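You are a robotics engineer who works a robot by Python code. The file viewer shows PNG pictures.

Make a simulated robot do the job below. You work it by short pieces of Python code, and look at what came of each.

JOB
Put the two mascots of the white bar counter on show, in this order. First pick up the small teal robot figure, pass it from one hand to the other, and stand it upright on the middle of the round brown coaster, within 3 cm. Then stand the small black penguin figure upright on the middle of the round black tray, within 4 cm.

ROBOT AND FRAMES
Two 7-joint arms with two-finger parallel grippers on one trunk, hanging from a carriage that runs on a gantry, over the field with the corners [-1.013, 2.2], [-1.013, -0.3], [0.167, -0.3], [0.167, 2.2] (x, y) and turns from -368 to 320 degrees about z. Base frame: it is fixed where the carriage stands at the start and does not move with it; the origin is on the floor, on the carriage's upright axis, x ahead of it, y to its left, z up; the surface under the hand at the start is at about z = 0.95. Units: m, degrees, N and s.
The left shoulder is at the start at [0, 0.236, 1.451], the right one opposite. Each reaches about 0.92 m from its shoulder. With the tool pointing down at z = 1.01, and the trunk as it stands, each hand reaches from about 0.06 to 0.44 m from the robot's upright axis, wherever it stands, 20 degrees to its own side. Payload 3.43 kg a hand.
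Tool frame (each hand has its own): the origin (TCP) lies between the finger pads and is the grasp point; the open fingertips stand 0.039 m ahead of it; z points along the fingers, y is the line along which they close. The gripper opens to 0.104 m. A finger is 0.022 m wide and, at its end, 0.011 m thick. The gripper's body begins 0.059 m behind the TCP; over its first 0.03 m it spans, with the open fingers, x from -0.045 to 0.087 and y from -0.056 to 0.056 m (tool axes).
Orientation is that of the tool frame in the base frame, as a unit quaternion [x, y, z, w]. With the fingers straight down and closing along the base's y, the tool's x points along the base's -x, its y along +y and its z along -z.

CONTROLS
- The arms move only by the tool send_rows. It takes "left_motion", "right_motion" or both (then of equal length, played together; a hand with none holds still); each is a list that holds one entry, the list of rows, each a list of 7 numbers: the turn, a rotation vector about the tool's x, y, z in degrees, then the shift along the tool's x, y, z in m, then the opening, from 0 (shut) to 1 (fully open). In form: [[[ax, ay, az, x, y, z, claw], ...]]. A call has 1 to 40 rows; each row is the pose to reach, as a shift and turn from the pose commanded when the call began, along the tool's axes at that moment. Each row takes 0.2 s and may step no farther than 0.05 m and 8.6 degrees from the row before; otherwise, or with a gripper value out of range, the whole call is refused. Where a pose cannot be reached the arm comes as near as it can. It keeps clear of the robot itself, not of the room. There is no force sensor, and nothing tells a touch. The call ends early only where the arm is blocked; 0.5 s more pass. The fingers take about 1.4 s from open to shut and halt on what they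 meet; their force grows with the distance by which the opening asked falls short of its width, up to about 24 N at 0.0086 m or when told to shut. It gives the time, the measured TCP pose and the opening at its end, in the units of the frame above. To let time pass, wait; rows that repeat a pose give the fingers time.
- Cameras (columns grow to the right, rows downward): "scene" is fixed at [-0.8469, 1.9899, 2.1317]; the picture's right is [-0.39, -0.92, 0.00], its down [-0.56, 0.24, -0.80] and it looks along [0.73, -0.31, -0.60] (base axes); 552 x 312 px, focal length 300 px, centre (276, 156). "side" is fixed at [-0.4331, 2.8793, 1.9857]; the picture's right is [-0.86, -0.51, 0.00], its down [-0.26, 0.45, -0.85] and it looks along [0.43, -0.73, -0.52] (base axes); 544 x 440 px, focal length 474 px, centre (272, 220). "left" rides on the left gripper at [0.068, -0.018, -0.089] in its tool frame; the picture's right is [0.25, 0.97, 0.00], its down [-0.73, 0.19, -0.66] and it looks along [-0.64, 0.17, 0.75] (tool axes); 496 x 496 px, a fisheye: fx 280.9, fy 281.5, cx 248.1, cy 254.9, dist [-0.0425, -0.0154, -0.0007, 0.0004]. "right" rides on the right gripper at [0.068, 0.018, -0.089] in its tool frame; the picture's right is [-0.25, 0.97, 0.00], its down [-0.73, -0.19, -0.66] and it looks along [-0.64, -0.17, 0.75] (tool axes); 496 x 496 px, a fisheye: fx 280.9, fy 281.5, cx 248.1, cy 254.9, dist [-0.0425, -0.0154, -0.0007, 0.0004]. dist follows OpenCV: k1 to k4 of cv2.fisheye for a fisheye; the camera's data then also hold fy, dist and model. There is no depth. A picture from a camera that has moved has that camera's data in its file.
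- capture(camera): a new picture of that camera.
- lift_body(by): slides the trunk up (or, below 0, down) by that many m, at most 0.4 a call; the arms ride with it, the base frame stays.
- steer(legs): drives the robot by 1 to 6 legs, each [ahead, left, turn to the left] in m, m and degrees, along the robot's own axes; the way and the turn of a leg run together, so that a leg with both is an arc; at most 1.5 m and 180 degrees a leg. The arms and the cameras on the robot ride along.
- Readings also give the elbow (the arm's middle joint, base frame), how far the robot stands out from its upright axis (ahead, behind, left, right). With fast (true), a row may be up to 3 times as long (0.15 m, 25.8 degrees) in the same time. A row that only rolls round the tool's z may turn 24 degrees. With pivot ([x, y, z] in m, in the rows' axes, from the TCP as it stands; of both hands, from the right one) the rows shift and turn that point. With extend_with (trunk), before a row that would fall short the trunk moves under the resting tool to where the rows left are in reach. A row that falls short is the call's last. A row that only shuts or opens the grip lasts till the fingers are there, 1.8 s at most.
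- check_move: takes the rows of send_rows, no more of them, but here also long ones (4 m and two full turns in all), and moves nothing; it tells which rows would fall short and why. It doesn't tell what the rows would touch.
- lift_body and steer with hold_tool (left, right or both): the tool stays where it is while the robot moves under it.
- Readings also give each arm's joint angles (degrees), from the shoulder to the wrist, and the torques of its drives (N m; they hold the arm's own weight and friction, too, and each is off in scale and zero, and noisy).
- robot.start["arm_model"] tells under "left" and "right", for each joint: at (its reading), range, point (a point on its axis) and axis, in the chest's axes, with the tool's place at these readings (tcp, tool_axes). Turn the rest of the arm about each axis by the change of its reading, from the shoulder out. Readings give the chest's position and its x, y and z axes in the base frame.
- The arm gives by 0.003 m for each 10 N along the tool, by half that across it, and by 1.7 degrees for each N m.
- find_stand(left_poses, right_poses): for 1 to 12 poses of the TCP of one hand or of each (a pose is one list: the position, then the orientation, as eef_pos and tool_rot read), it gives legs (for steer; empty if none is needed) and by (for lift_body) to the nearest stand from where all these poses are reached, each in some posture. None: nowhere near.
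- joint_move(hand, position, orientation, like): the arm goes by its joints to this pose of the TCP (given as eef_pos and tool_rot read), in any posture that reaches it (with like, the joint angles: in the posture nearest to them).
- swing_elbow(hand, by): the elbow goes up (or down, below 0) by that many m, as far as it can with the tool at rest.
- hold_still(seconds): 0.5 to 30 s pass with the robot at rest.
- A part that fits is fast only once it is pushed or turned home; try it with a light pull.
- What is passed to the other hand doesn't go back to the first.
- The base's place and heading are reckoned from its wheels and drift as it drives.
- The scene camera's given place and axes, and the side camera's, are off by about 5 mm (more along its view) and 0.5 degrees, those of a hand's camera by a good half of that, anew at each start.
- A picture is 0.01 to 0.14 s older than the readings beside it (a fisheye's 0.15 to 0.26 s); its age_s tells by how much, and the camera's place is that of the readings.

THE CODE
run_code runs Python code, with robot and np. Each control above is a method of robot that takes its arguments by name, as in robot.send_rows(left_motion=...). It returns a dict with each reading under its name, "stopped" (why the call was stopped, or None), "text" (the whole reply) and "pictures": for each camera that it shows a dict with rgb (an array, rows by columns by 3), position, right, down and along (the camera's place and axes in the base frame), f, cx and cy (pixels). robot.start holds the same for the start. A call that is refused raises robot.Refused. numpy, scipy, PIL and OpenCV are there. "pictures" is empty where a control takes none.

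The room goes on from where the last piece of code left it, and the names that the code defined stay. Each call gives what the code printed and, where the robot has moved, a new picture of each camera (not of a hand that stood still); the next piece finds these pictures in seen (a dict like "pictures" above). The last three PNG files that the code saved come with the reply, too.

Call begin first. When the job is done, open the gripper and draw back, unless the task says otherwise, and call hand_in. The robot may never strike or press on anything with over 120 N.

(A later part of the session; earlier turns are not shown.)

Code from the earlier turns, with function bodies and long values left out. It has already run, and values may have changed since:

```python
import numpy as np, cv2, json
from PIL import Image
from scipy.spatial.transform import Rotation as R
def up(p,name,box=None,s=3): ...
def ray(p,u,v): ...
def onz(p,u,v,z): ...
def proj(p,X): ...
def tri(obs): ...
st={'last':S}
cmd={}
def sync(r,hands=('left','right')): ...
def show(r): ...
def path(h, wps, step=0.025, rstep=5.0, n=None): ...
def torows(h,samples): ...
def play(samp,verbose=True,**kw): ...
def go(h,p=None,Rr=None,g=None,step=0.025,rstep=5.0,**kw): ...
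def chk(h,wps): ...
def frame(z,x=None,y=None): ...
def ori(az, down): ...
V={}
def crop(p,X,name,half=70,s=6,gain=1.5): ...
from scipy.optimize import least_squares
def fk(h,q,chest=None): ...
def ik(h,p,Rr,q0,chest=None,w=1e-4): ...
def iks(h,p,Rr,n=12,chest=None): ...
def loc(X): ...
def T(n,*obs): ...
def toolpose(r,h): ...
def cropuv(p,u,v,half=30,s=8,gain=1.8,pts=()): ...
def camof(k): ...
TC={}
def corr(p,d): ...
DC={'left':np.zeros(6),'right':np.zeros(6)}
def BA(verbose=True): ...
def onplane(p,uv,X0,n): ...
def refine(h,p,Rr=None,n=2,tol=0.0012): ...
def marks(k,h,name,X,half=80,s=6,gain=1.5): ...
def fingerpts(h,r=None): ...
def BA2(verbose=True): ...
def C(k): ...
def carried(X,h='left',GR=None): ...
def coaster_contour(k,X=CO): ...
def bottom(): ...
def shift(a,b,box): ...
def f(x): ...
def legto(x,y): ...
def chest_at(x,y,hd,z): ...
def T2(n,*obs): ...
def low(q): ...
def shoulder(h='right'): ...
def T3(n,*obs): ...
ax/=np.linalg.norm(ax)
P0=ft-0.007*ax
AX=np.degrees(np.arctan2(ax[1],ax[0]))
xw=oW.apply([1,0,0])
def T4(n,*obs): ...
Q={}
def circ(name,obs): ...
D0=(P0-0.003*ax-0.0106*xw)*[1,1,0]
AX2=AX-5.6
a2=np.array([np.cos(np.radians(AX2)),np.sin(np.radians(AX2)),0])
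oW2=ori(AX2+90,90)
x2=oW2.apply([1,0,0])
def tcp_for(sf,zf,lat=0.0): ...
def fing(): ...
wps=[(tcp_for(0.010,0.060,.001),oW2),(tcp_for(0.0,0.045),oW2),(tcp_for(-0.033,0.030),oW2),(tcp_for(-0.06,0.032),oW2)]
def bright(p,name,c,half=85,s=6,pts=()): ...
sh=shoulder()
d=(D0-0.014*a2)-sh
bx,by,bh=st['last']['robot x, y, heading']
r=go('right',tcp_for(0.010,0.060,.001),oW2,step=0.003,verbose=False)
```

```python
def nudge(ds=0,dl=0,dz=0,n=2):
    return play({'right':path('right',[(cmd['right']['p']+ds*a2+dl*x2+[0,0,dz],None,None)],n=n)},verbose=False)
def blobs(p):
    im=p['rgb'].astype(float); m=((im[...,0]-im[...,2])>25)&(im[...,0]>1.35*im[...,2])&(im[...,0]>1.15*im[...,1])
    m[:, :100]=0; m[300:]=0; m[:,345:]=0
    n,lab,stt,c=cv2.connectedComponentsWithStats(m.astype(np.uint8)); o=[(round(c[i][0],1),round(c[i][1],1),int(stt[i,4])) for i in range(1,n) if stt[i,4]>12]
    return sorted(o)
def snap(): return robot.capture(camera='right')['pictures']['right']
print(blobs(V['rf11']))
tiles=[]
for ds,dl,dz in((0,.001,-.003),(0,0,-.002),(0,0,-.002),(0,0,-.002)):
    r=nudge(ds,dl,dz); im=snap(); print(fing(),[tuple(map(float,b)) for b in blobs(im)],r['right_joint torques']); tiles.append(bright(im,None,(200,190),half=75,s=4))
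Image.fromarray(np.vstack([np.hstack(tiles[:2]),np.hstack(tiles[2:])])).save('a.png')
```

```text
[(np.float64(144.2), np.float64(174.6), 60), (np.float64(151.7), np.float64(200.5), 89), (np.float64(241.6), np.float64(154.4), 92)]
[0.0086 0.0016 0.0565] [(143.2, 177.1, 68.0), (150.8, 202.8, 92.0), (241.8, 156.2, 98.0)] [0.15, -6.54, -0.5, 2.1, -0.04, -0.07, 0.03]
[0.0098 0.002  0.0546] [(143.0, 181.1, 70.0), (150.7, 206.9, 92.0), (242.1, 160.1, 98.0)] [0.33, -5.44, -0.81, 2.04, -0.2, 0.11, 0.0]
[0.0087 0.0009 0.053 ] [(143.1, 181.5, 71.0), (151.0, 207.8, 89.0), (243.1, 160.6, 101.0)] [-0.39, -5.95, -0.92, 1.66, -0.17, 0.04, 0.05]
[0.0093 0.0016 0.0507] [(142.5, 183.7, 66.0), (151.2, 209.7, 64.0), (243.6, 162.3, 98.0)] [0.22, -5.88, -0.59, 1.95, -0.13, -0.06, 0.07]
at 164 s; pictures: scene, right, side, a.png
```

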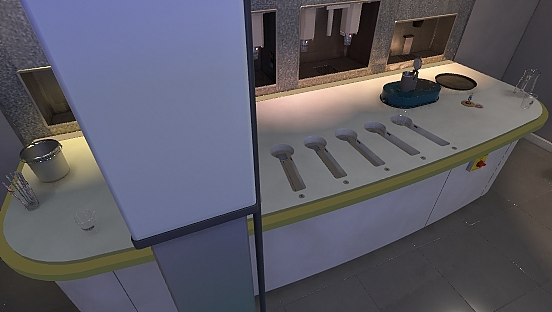

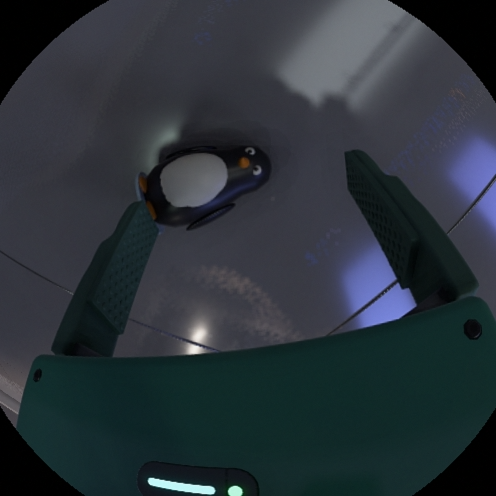

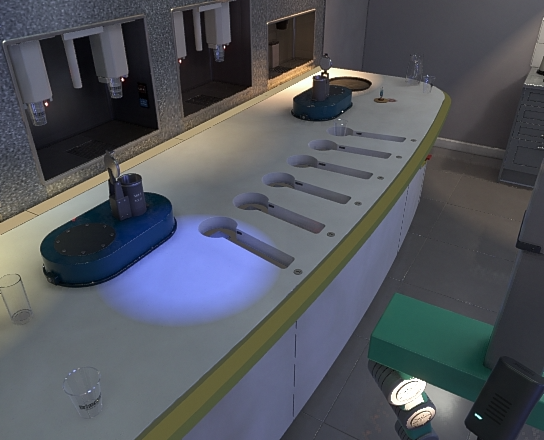

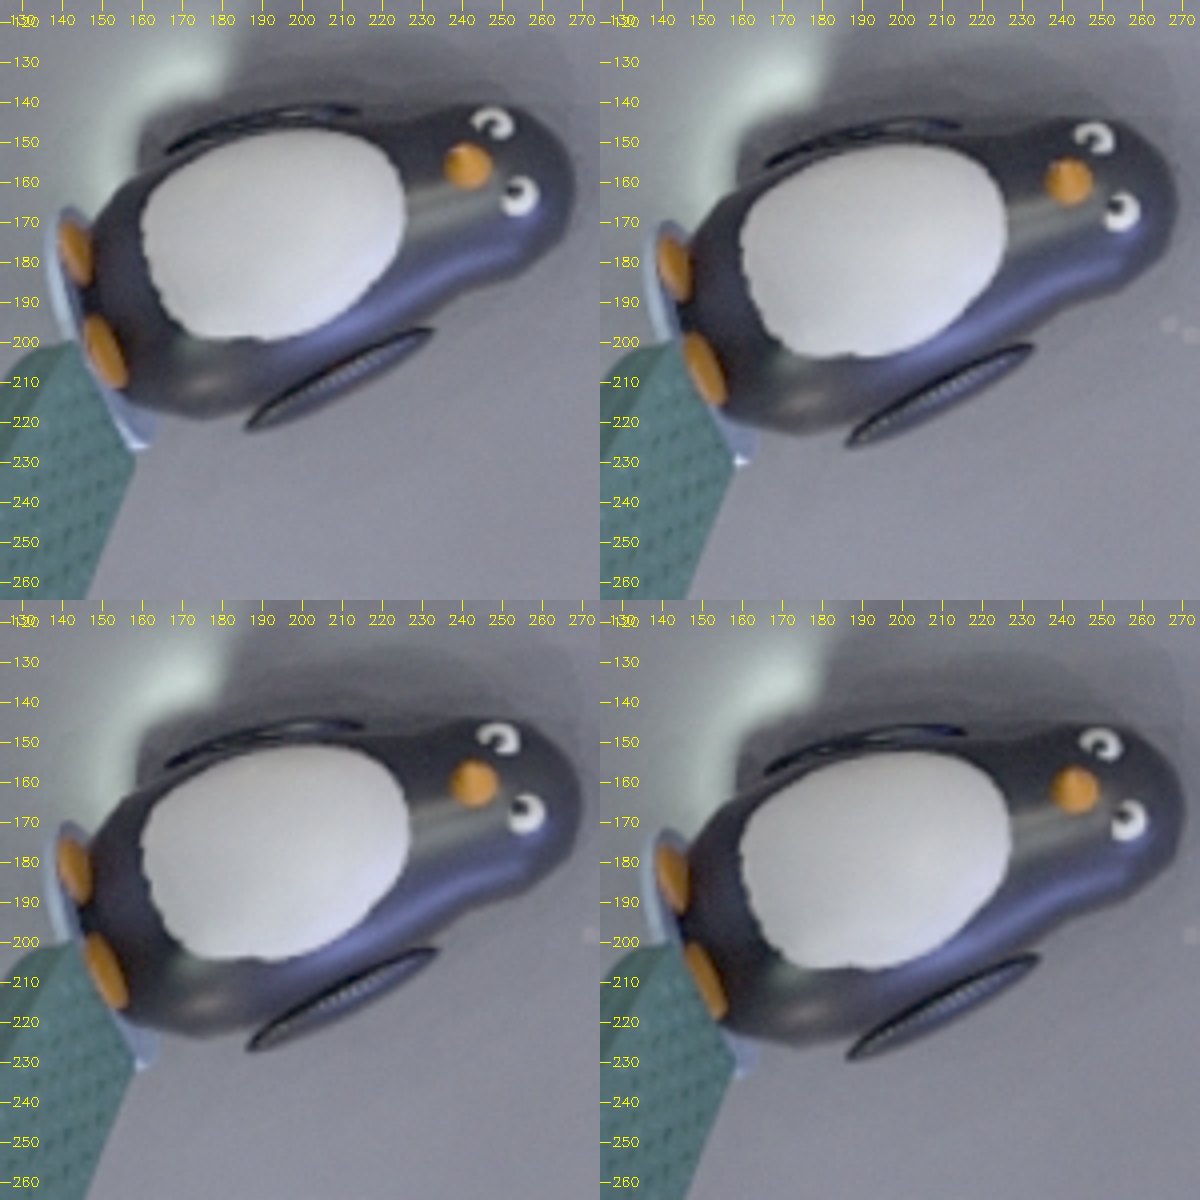

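```python
def steps(L,c=(200,195),half=75,s=4):
    tiles=[]
    for ds,dl,dz in L:
        r=nudge(ds,dl,dz); im=snap(); print(fing(),[tuple(map(float,b)) for b in blobs(im)],r['right_joint torques'],r['right_width']); tiles.append(bright(im,None,c,half=half,s=s))
    while len(tiles)%2: tiles.append(tiles[-1]*0)
    Image.fromarray(np.vstack([np.hstack(tiles[i:i+2]) for i in range(0,len(tiles),2)])).save('a.png'); return im
im=steps([(0.001,0,-.0015),(-.0015,0,-.0015),(-.002,0,-.0015),(-.002,0,-.001)])
```

```text
[0.0083 0.0011 0.0504] [(141.3, 183.6, 65.0), (150.8, 209.9, 39.0), (243.3, 163.5, 105.0)] [0.2, -5.47, -1.28, 1.15, -0.2, -0.17, 0.05] 0.1032
[0.0056 0.0031 0.0489] [(142.1, 184.4, 72.0), (150.7, 209.8, 45.0), (243.7, 163.9, 107.0)] [0.03, -6.04, -2.0, 0.27, -0.22, -0.28, -0.04] 0.1032
[0.0067 0.0006 0.0465] [(144.0, 183.9, 48.0), (151.2, 210.3, 43.0), (246.7, 167.1, 104.0)] [0.03, -6.03, -1.08, 1.15, -0.03, -0.14, -0.01] 0.1035
[0.0032 0.0031 0.0466] [(145.9, 182.9, 61.0), (152.0, 211.0, 58.0), (247.0, 166.9, 122.0)] [0.39, -5.15, -1.65, 0.78, -0.1, -0.08, -0.04] 0.1035
at 167 s; pictures: scene, right, side, a.png
```

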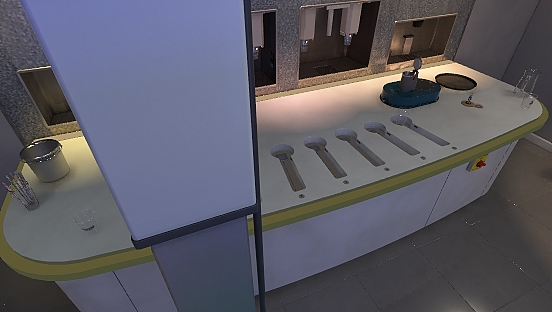

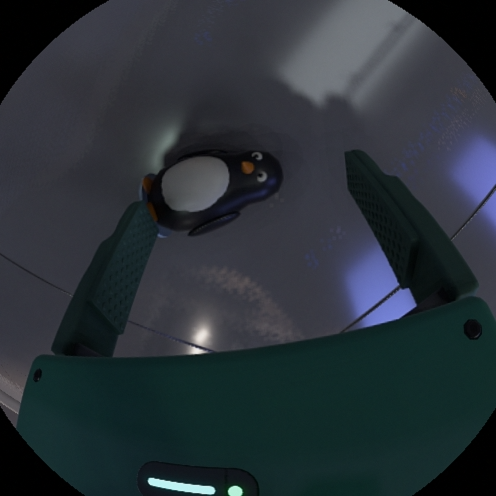

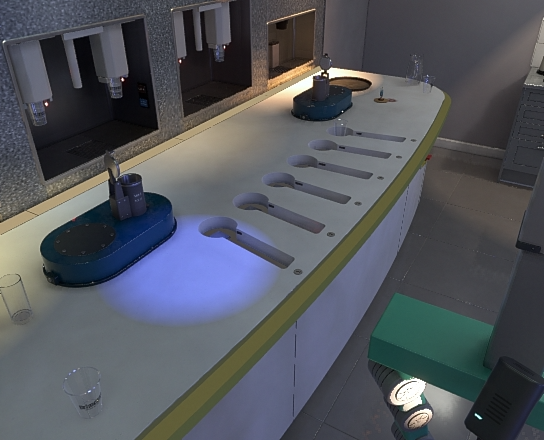

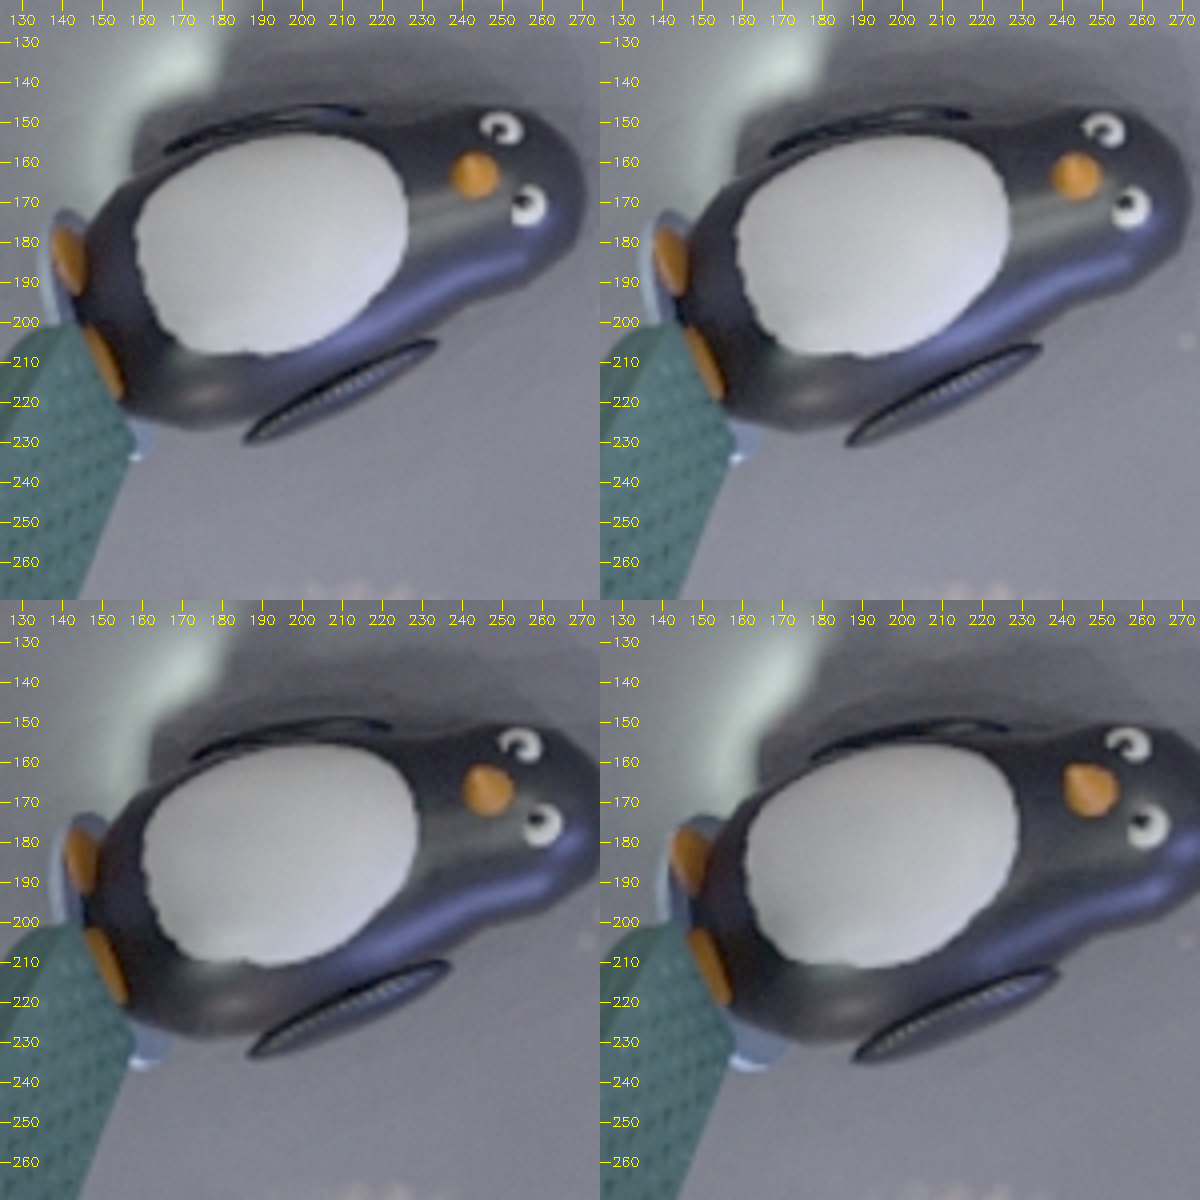

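```python
# penguin's own frame: z up its axis from the disc's underside, x forward (beak), from the lying model
dc=D0+[0,0,0.031]; ez=Q['hd']-dc; ez/=np.linalg.norm(ez)
ey=(Q['w1']+Q['w2']-Q['w3']-Q['w4']); ey-=ez*(ey@ez); ey/=np.linalg.norm(ey); ex=np.cross(ey,ez)
if ex[2]<0: ey=-ey; ex=-ex
Mp=np.c_[ex,ey,ez]; o_p=dc-0.0015*ez
PM={n:Mp.T@(Q[n]-o_p) for n in Q if n!='dot'}
for n in PM: print(n,PM[n])
camT=corr(TC['right'],DC['right'])
pn={'x':np.r_[R.from_matrix(oW2.as_matrix().T@Mp).as_rotvec(),oW2.inv().apply(o_p-np.array(st['last']['right_eef_pos']))]}
def pnp(obs):
    f=lambda x: np.concatenate([proj(camT,R.from_rotvec(x[:3]).apply(PM[n])+x[3:])-q for n,q in obs.items()])
    s=least_squares(f,pn['x'],x_scale=[.1]*3+[.003]*3,loss='soft_l1'); pn['x']=s.x
    Rp=R.from_rotvec(s.x[:3]); e=Rp.apply([0,0,1]); c=s.x[3:]
    dn=np.array([0,0,1.]); v=dn-e*(e@dn); v/=np.linalg.norm(v)
    tz=st['last']['right_eef_pos'][2]
    rel=lambda X: np.round([X[1]+.0528,X[0],.038-X[2]],4)
    print('pitch',round(np.degrees(np.arcsin(-e[2])),1),'yaw',round(np.degrees(np.arctan2(e[0],e[1])),1),'rms',round(np.sqrt(np.mean(s.fun**2)),2))
    print(' top rim (s,lat,z vs finger)',rel(c+0.003*e-0.021*v),' bottom rim',rel(c+0.021*v),'abs z',round(tz-(c+0.021*v)[2],4))
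    return Rp,c
pnp({'pupA':(255.6,156),'pupB':(260.6,175),'beak':(241.4,162),'fA':(146.9,184.5),'w1':(187.9,234.5),'w2':(239.4,212.8),'w3':(177.9,159.5),'w4':(226.9,151.5)});
```

```text
pupA [ 0.0138 -0.0069  0.068 ]
pupB [0.0146 0.0039 0.0683]
beak [ 0.0202 -0.003   0.0619]
fA [ 0.0153 -0.0097  0.0043]
fB [0.0163 0.0066 0.0046]
w1 [0.0035 0.0236 0.0188]
w2 [0.0033 0.0187 0.0507]
w3 [ 0.0021 -0.0244  0.0188]
w4 [ 0.0046 -0.0195  0.0498]
hd [-0.      0.      0.0658]
pitch 3.5 yaw 3.4 rms 1.02
 top rim (s,lat,z vs finger) [-0.0027 -0.0063 -0.0009]  bottom rim [-0.0031 -0.0063 -0.043 ] abs z 0.0033
at 167 s; pictures: none, as the robot has not moved
```

```python
im=steps([(-.0035,-.001,-.0010),(-.004,-.001,-.0008),(-.004,-.001,-.0012),(-.004,-.001,-.0016)],c=(215,200),half=90,s=3)
bright(im,'b.png',(215,200),half=90,s=6);
```

```text
[0.0028 0.001  0.0439] [(148.4, 182.7, 74.0), (153.0, 211.1, 80.0), (249.1, 169.3, 134.0)] [0.28, -3.73, -0.68, 1.19, -0.25, 0.07, -0.05] 0.1027
[-0.0033 -0.0004  0.0444] [(150.1, 180.8, 73.0), (153.0, 210.7, 88.0), (249.6, 173.3, 144.0)] [-0.11, -5.09, -0.52, 1.4, -0.08, -0.14, -0.08] 0.1033
[-0.0088 -0.0016  0.0449] [(153.3, 209.7, 93.0), (153.4, 179.4, 96.0), (247.4, 183.5, 165.0)] [-0.12, -5.39, -0.62, 1.17, -0.06, -0.33, -0.02] 0.1033
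[-0.0122 -0.0021  0.0416] [(153.6, 209.4, 72.0), (155.7, 178.8, 101.0), (243.3, 191.4, 197.0)] [0.18, -5.42, -1.82, 0.17, -0.05, -0.36, -0.09] 0.1033
at 170 s; pictures: scene, right, side, a.png, b.png
```

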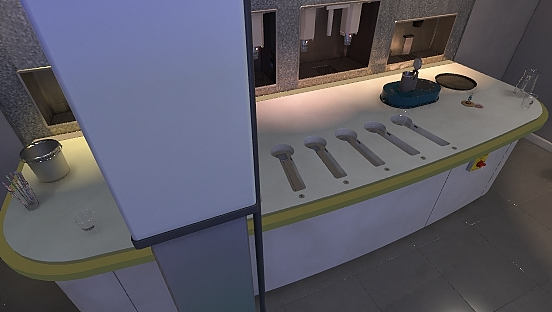

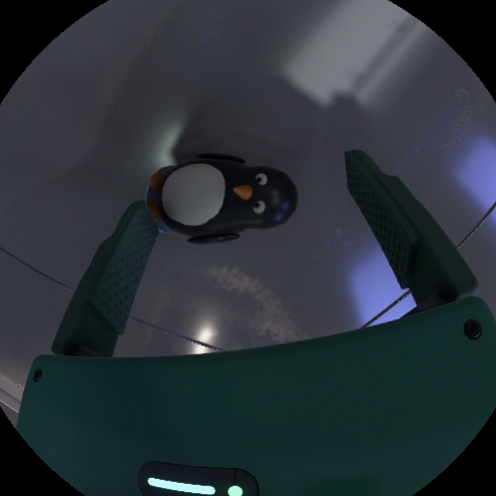

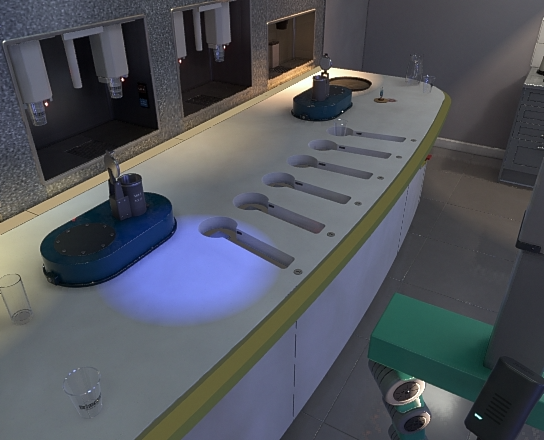

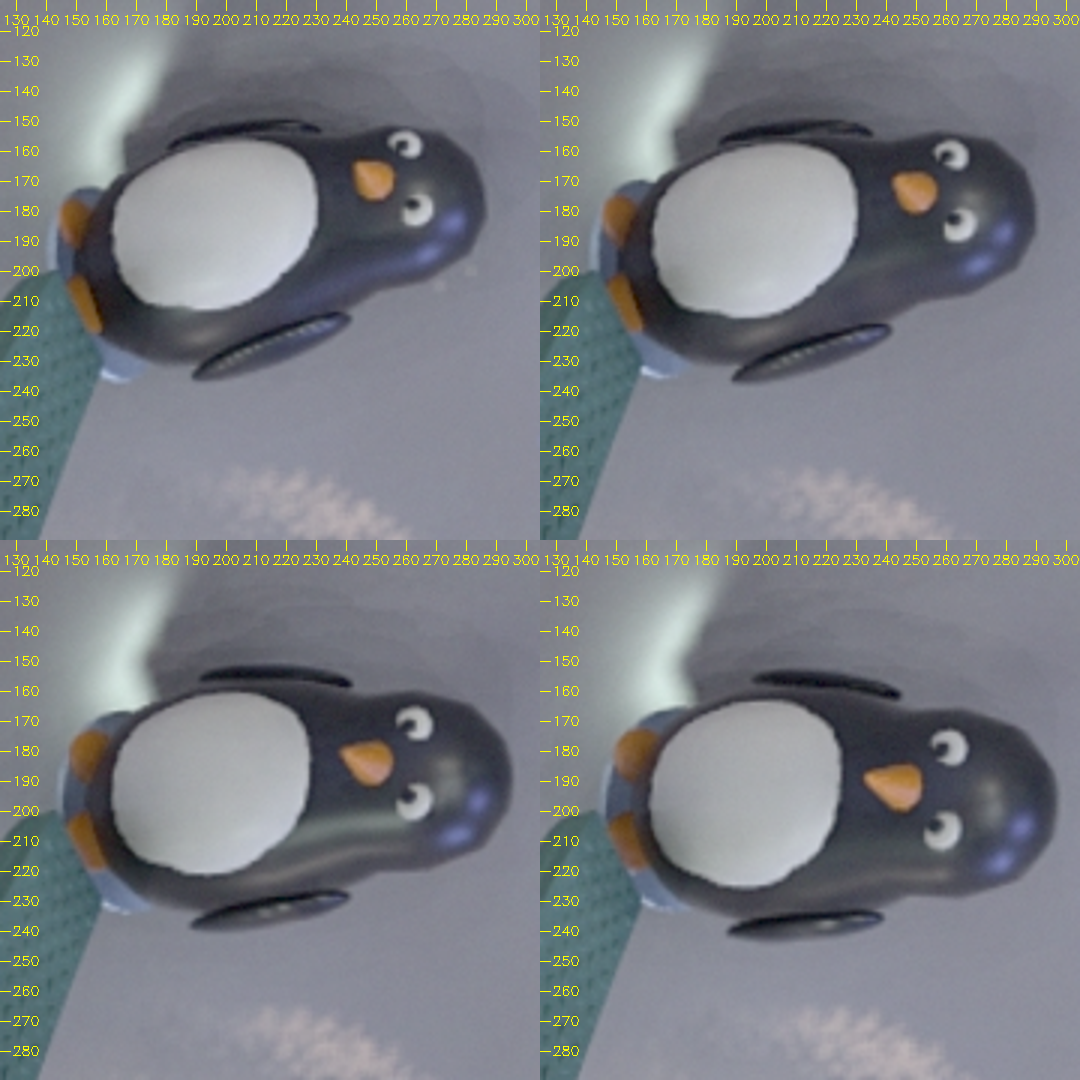

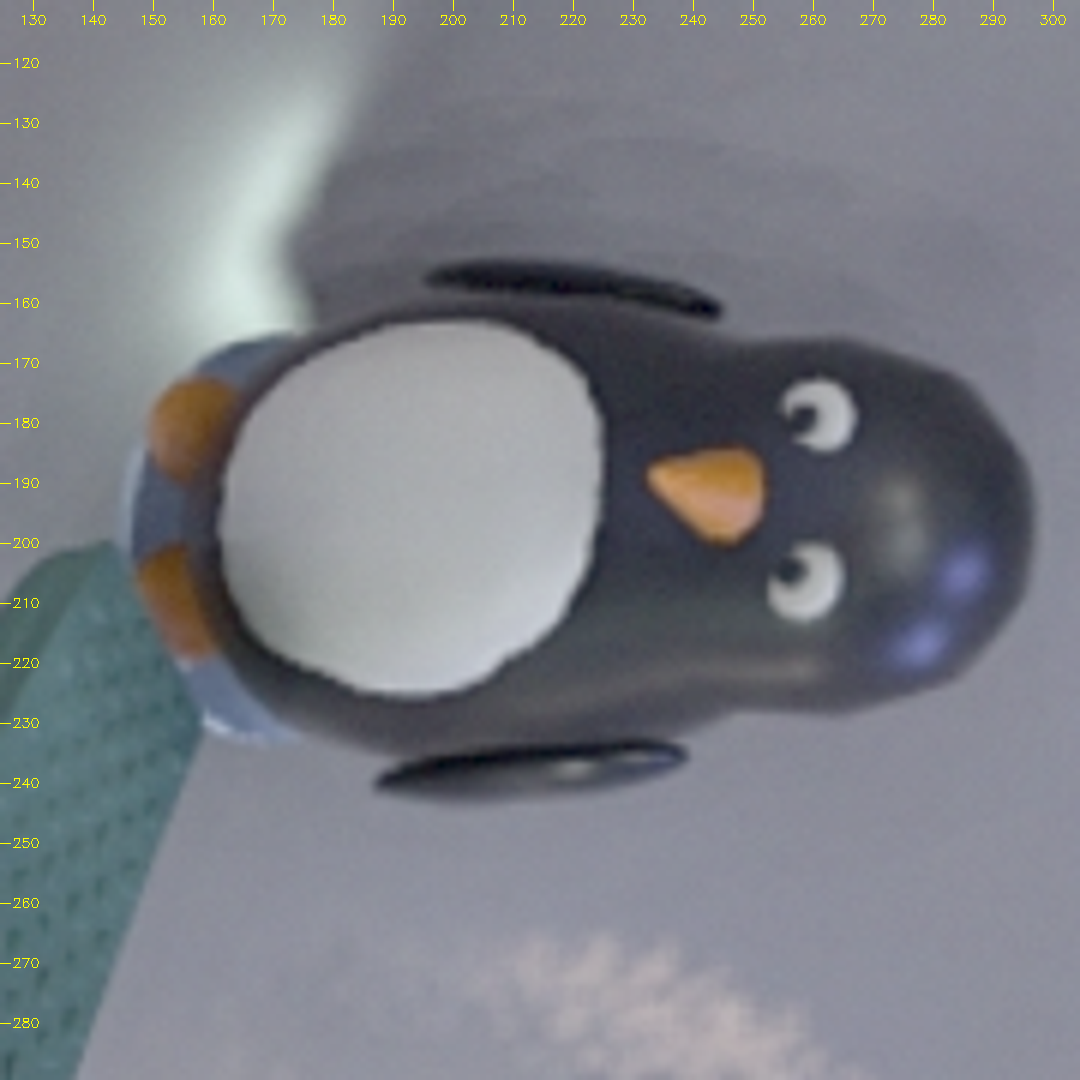

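```python
Rp,c=pnp({'pupA':(257.7,179.3),'pupB':(256.3,204.7),'beak':(232.5,189),'fA':(155,180),'w1':(186.7,240.3),'w2':(239,235.7),'w3':(195.3,155.8),'w4':(244.7,161.5)})
for n in('fA','fB'):
    X=Rp.apply(PM[n])+c; print(n,np.round([X[1]+.0528,X[0],.038-X[2]],4))
ring=[proj(camT,Rp.apply([.021*np.cos(a),.021*np.sin(a),.003])+c) for a in np.linspace(0,6.28,30)]
bright(im,'b.png',(215,200),half=90,s=6,pts=ring+[proj(camT,Rp.apply(PM[n])+c) for n in PM]);
```

```text
pitch 28.5 yaw 2.2 rms 2.77
 top rim (s,lat,z vs finger) [-0.0012 -0.0044 -0.001 ]  bottom rim [ 0.0162 -0.0037 -0.0394] abs z 0.0016
fA [ 0.0066  0.0131 -0.0138]
fB [ 0.002   0.0008 -0.004 ]
at 170 s; pictures: b.png
```

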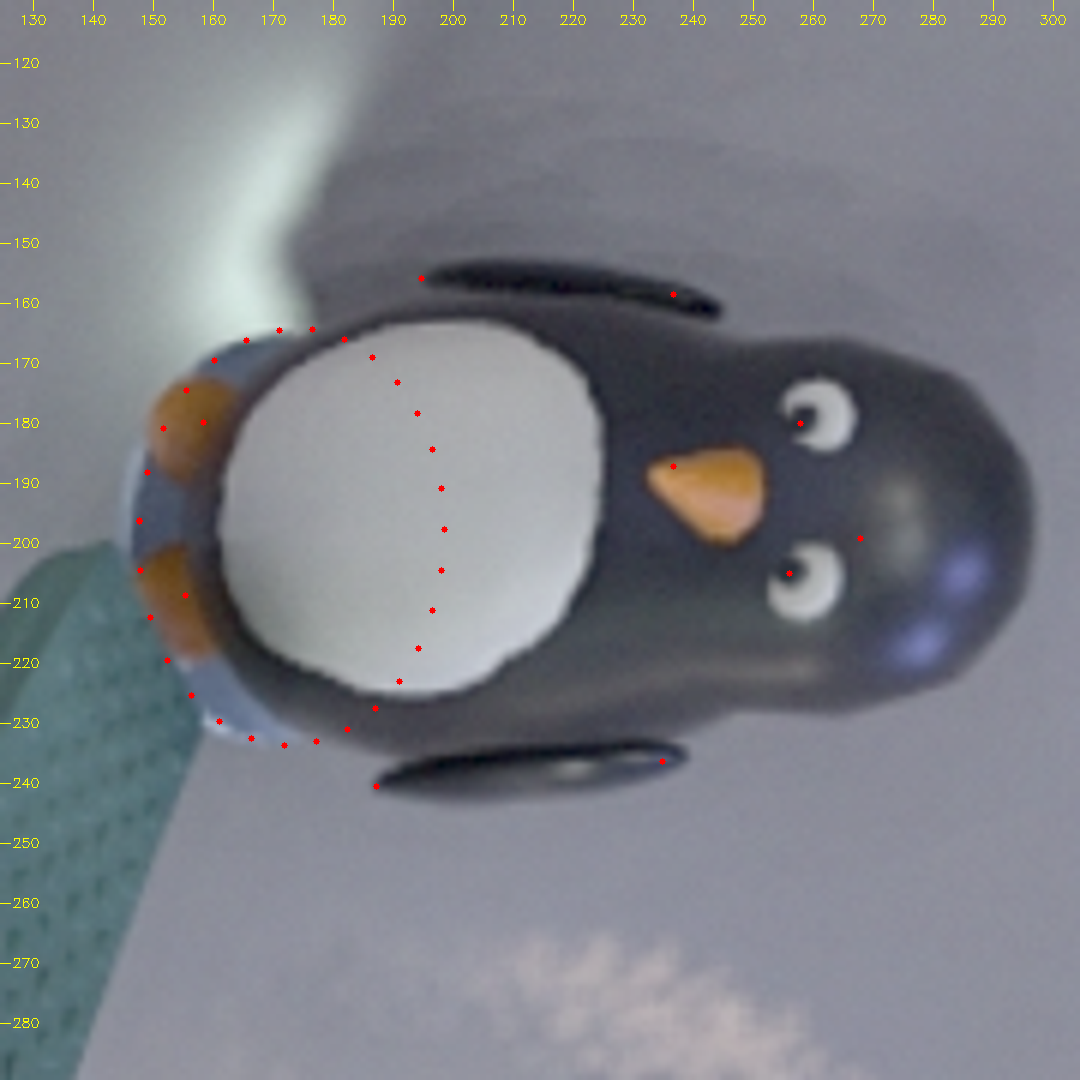

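```python
im=steps([(-.0028,-.0007,-.0022),(-.0026,-.0007,-.0022),(-.0026,0,-.0024),(-.0025,0,-.0025)],c=(215,205),half=90,s=3)
bright(im,'b.png',(215,205),half=90,s=6);
```

```text
[-0.0156 -0.0045  0.0392] [(151.7, 205.2, 15.0), (158.2, 177.5, 74.0), (233.8, 196.8, 235.0)] [0.34, -4.47, -1.37, 0.77, -0.1, -0.34, 0.03] 0.1036
[-0.0159 -0.0036  0.0389] [(152.4, 205.8, 43.0), (158.3, 177.8, 88.0), (232.4, 197.9, 238.0)] [0.15, -3.81, -0.68, 1.04, -0.13, -0.12, -0.02] 0.1036
[-0.0189 -0.0046  0.0354] [(159.0, 178.1, 81.0), (223.3, 207.8, 251.0)] [0.18, -3.34, 0.11, 1.32, -0.22, -0.1, -0.03] 0.1036
[-0.021  -0.0038  0.0331] [(162.2, 177.5, 72.0), (213.2, 214.3, 255.0)] [-0.23, -2.93, -0.81, 0.61, -0.24, -0.02, -0.02] 0.1036
at 173 s; pictures: scene, right, side, a.png, b.png
```

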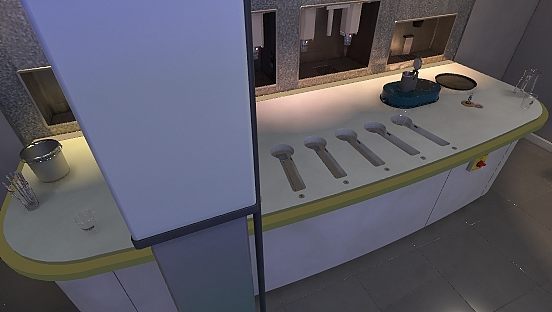

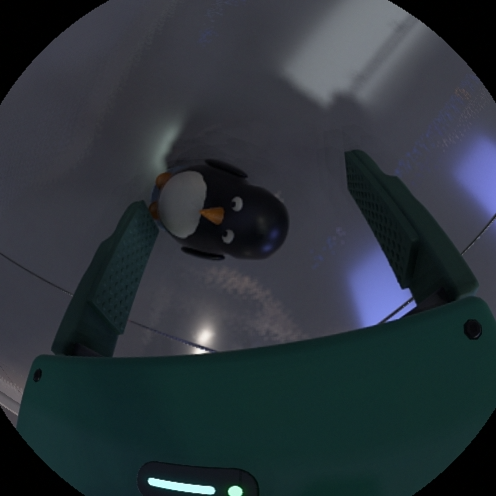

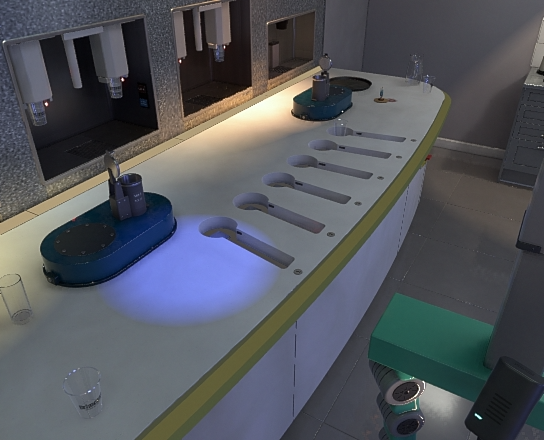

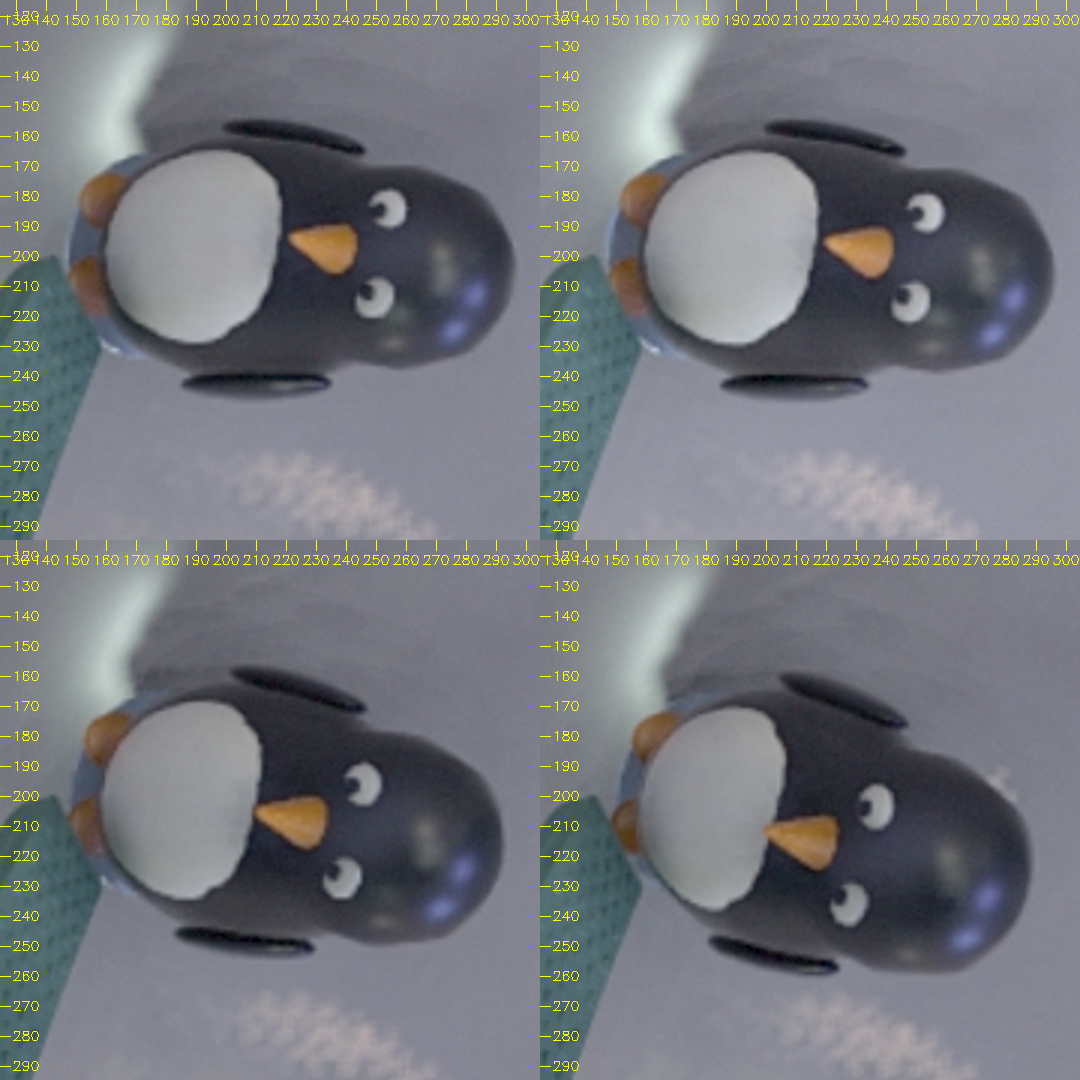

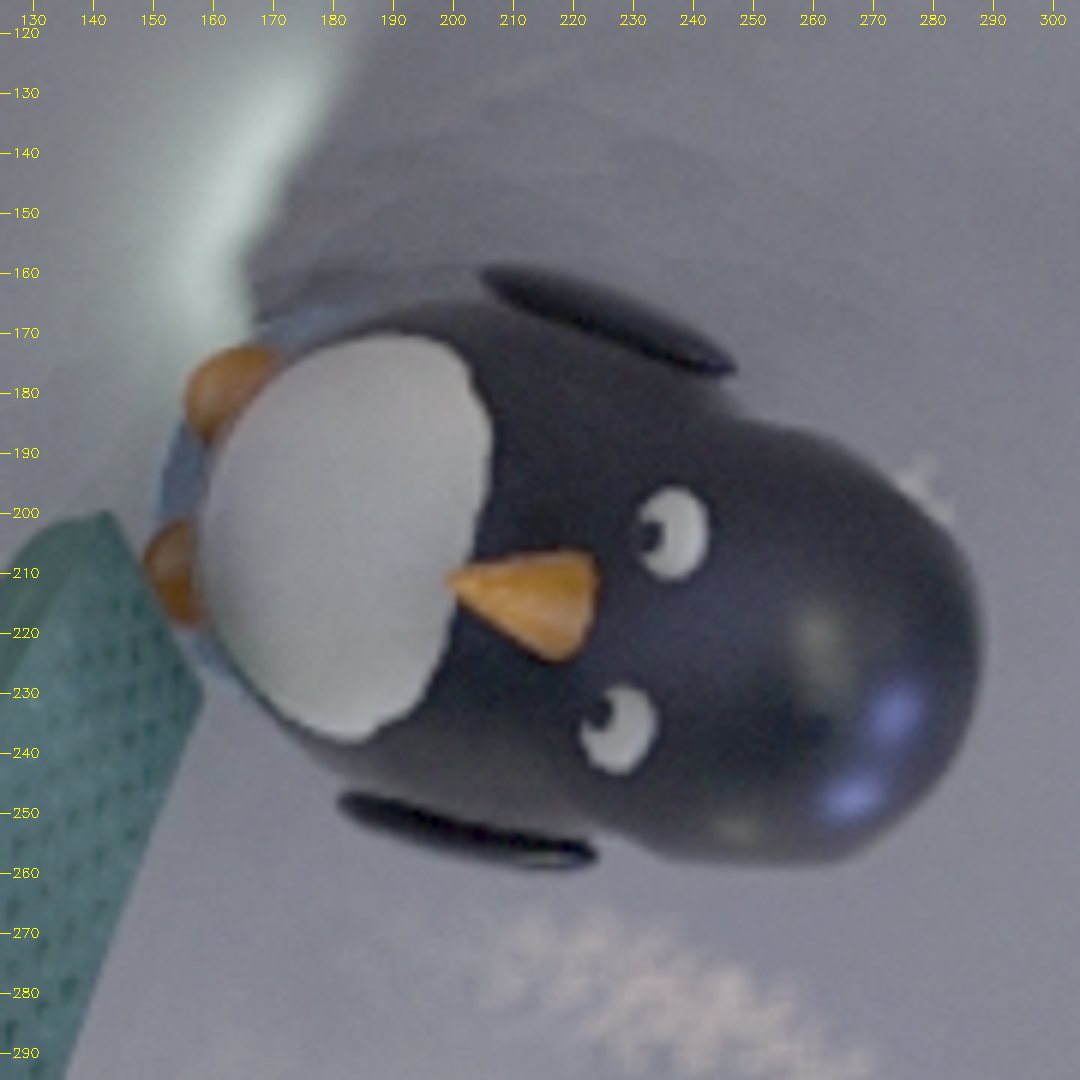

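```python
PM['beak']=np.array([0.0235,-0.002,0.0615])
Rp,c=pnp({'pupA':(232.5,203.5),'pupB':(224.3,233),'beak':(198.7,211),'w1':(180.5,248),'w3':(204.3,160)})
for n in('fA','fB','hd'):
    X=Rp.apply(PM[n])+c; print(n,np.round([X[1]+.0528,X[0],.038-X[2]],4))
X=Rp.apply([0,0,.030])+c; print('com',np.round([X[1]+.0528,X[0],.038-X[2]],4))
print(cmd['right']['p']-np.array(st['last']['right_eef_pos']),st['last']['right_joint angles'])
ring=[proj(camT,Rp.apply([.021*np.cos(a),.021*np.sin(a),.003])+c) for a in np.linspace(0,6.28,30)]
bright(im,'b.png',(215,205),half=90,s=6,pts=ring+[proj(camT,Rp.apply(PM[n])+c) for n in PM]);
```

```text
pitch 48.3 yaw 6.6 rms 0.5
 top rim (s,lat,z vs finger) [-0.0002 -0.006   0.0002]  bottom rim [ 0.029  -0.0026 -0.03  ] abs z 0.0029
fA [ 0.0115  0.0132 -0.0104]
fB [ 0.0037  0.0016 -0.0019]
hd [0.0568 0.0006 0.0331]
com [ 0.0332 -0.0022  0.0064]
[ 0.0002 -0.0015 -0.0005] [48.3, -11.7, -9.1, 27.8, 3.3, -7.9, -93.9]
at 173 s; pictures: b.png
```

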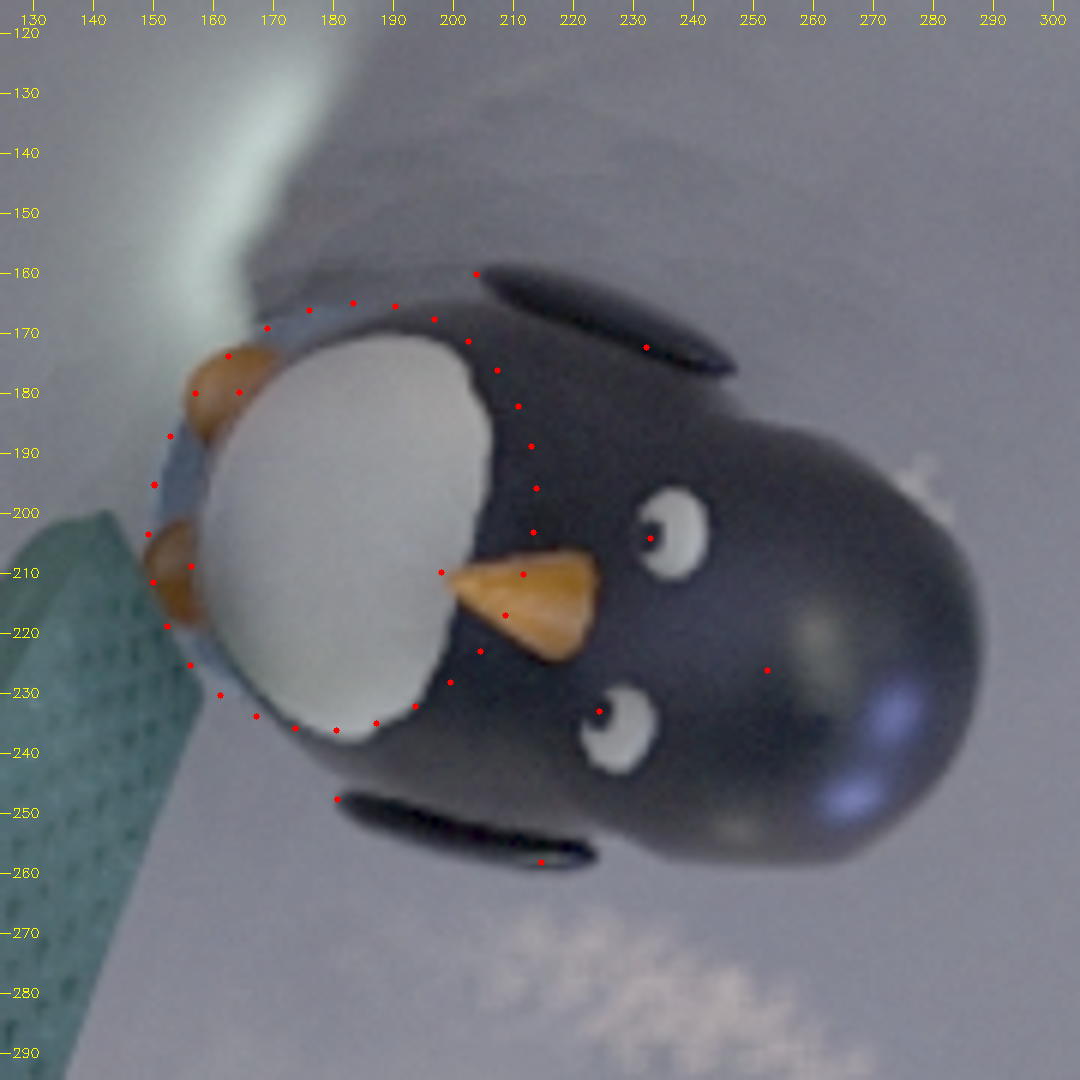

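```python
im=steps([(-.0013,0,-.002),(-.0013,0,-.002)],c=(205,215),half=90,s=3)
bright(im,'b.png',(205,215),half=90,s=6); show(st['last'])
```

```text
[-0.0224 -0.0036  0.0316] [] [0.46, -2.72, -0.39, 0.65, -0.22, 0.02, 0.0] 0.1036
[-0.0248 -0.0024  0.0281] [] [0.63, -1.3, -0.48, -0.27, -0.24, -0.04, 0.06] 0.1036
left [-0.6697, 2.3404, 0.8119] [0.77, 0.284, 0.537, -0.197] w 0.1037 q [18.6, -66.3, 64.2, 117.5, 91.5, -96.7, 151.1] elbow [-0.7097, 1.8757, 0.7565]
right [-0.3067, 1.9541, 0.066] [0.928, -0.372, 0.0, -0.001] w 0.1036 q [48.0, -2.9, -12.1, 16.3, 4.6, -1.2, -98.3] elbow [-0.2888, 1.9728, 0.662]
t 175.7 base [-0.5153, 1.982, 90.2] chest [-0.5106, 1.9827, 0.9875] stopped None
at 176 s; pictures: scene, right, side, a.png, b.png
```

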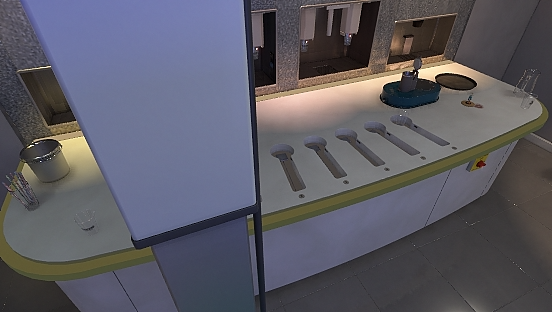

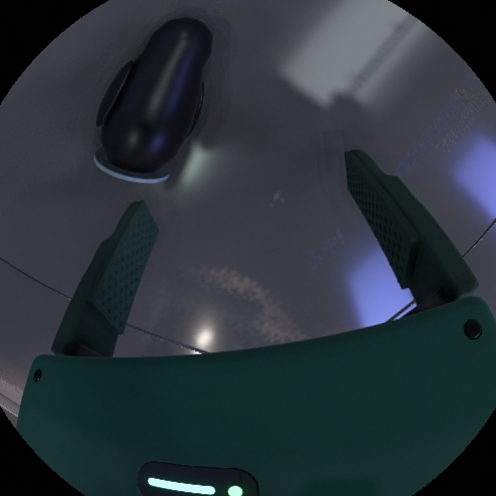

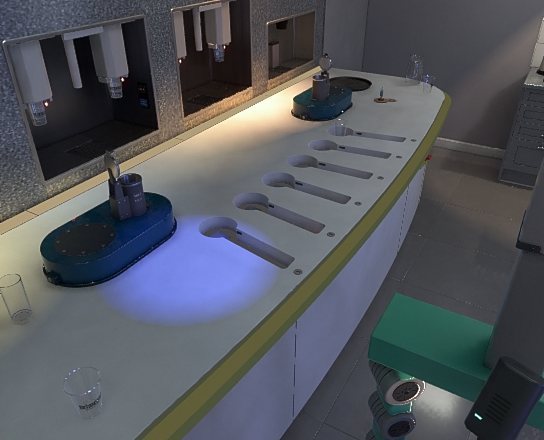

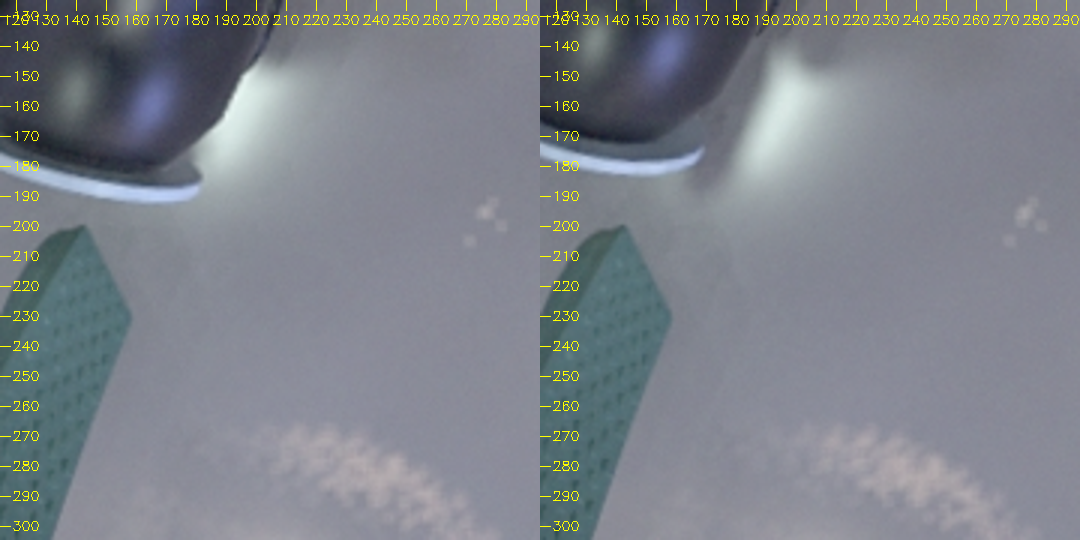

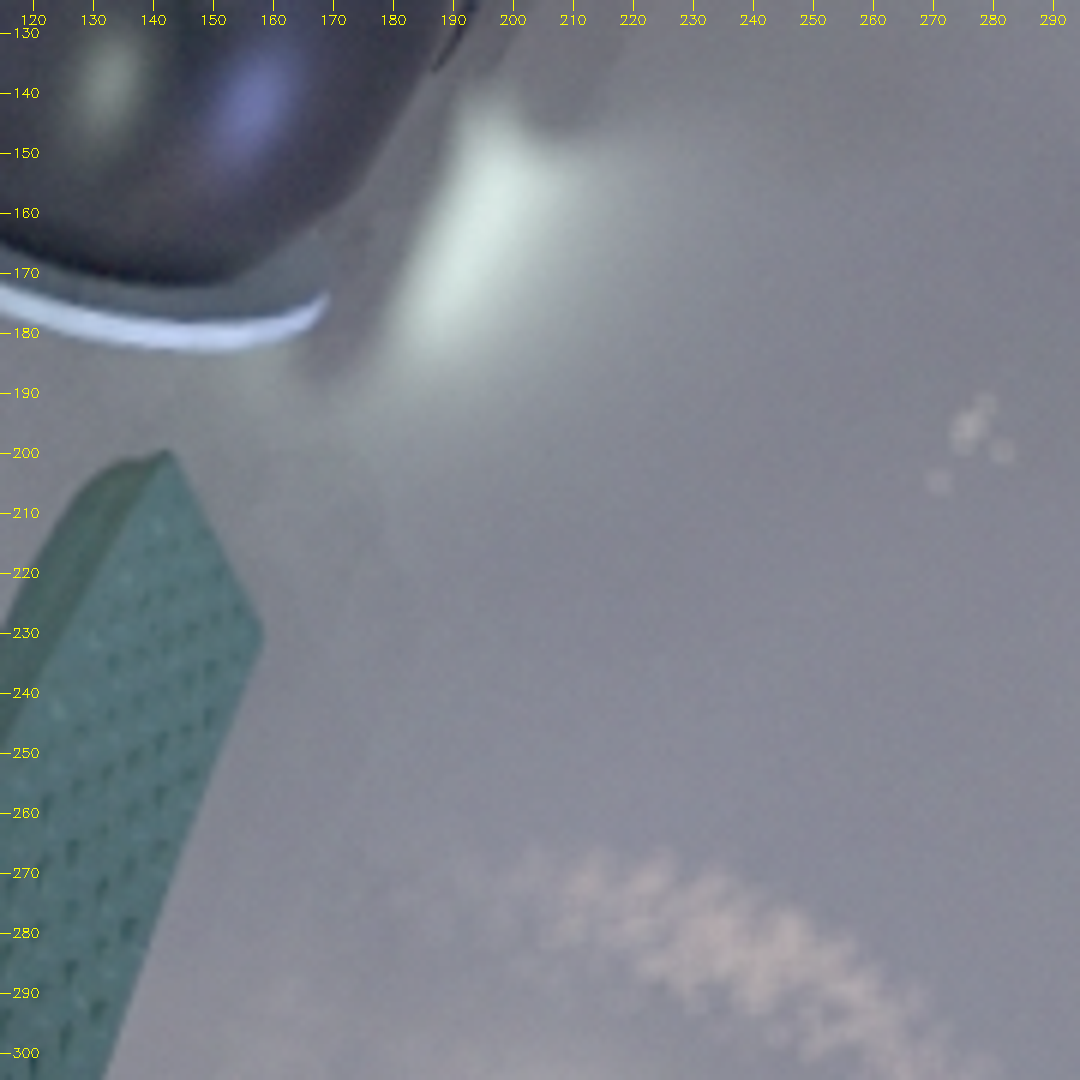

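```python
r=nudge(0,0,0.045,n=8)
r=robot.hold_still(seconds=3); st['last']=r
V['rg_1']=snap(); r=robot.hold_still(seconds=1); st['last']=r; im=snap(); show(r)
print(np.abs(im['rgb'].astype(float)-V['rg_1']['rgb']).mean())
V['rh1']=im
bright(im,'a.png',(170,85),half=85,s=6);
```

```text
!!! short/stopped ['right'] clock: 177.1
left_eef_pos: [-0.67, 2.3401, 0.8119]
left_tool_rot: [0.77, 0.284, 0.537, -0.196]
left_width: 0.1037
left_joint angles: [18.6, -66.3, 64.2, 117.5, 91.5, -96.6, 151.1]
left_joint torques: [0.23, 1.95, 10.95, 9.28, 0.97, 0.95, 0.11]
left_elbow: [-0.7097, 1.8757, 0.7565]
right_eef_pos: [-0.3094, 1.9544, 0.082]
right_tool_rot: [0.928, -0.372, 0.0, -0.001]
right_width: 0.1036
right_joint angles: [50.3, 15.0, -24.9, 1.1, -3.6, 10.3, -98.2]
right_joint torques: [0.12, 0.99, -1.52, -1.62, -0.07, -0.03, -0.04]
right_elbow: [-0.234, 2.0131, 0.6616]
right hand out of reach, approached as far as the arm can: row 4 (row 4: joint 3, 4 at its end (1 is at the shoulder); short by 0.005 m and 0.0 degrees)
right joints allow a turn about the tool's z of: [270.0, -80.0]
trunk travel left (down, up): [0.001, 0.641]
robot x, y, heading: [-0.5153, 1.982, 90.2]
stands out: [0.431, 0.222, 0.364, 0.35]
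chest position: [-0.5109, 1.9825, 0.9875]
chest axes: [[0.001, 1.0, -0.0001], [-1.0, 0.001, 0.0], [0.0, 0.0001, 1.0]]
left [-0.6699, 2.3402, 0.8119] [0.77, 0.284, 0.537, -0.196] w 0.1037 q [18.6, -66.3, 64.2, 117.5, 91.5, -96.6, 151.1] elbow [-0.7097, 1.8757, 0.7565]
right [-0.3092, 1.9546, 0.082] [0.928, -0.372, 0.0, -0.001] w 0.1036 q [50.3, 15.0, -24.9, 1.1, -3.6, 10.3, -98.2] elbow [-0.234, 2.0131, 0.6616]
t 181.1 base [-0.5153, 1.982, 90.2] chest [-0.5108, 1.9826, 0.9875] stopped None
6.342514308012487
at 181 s; pictures: scene, right, side, a.png
```

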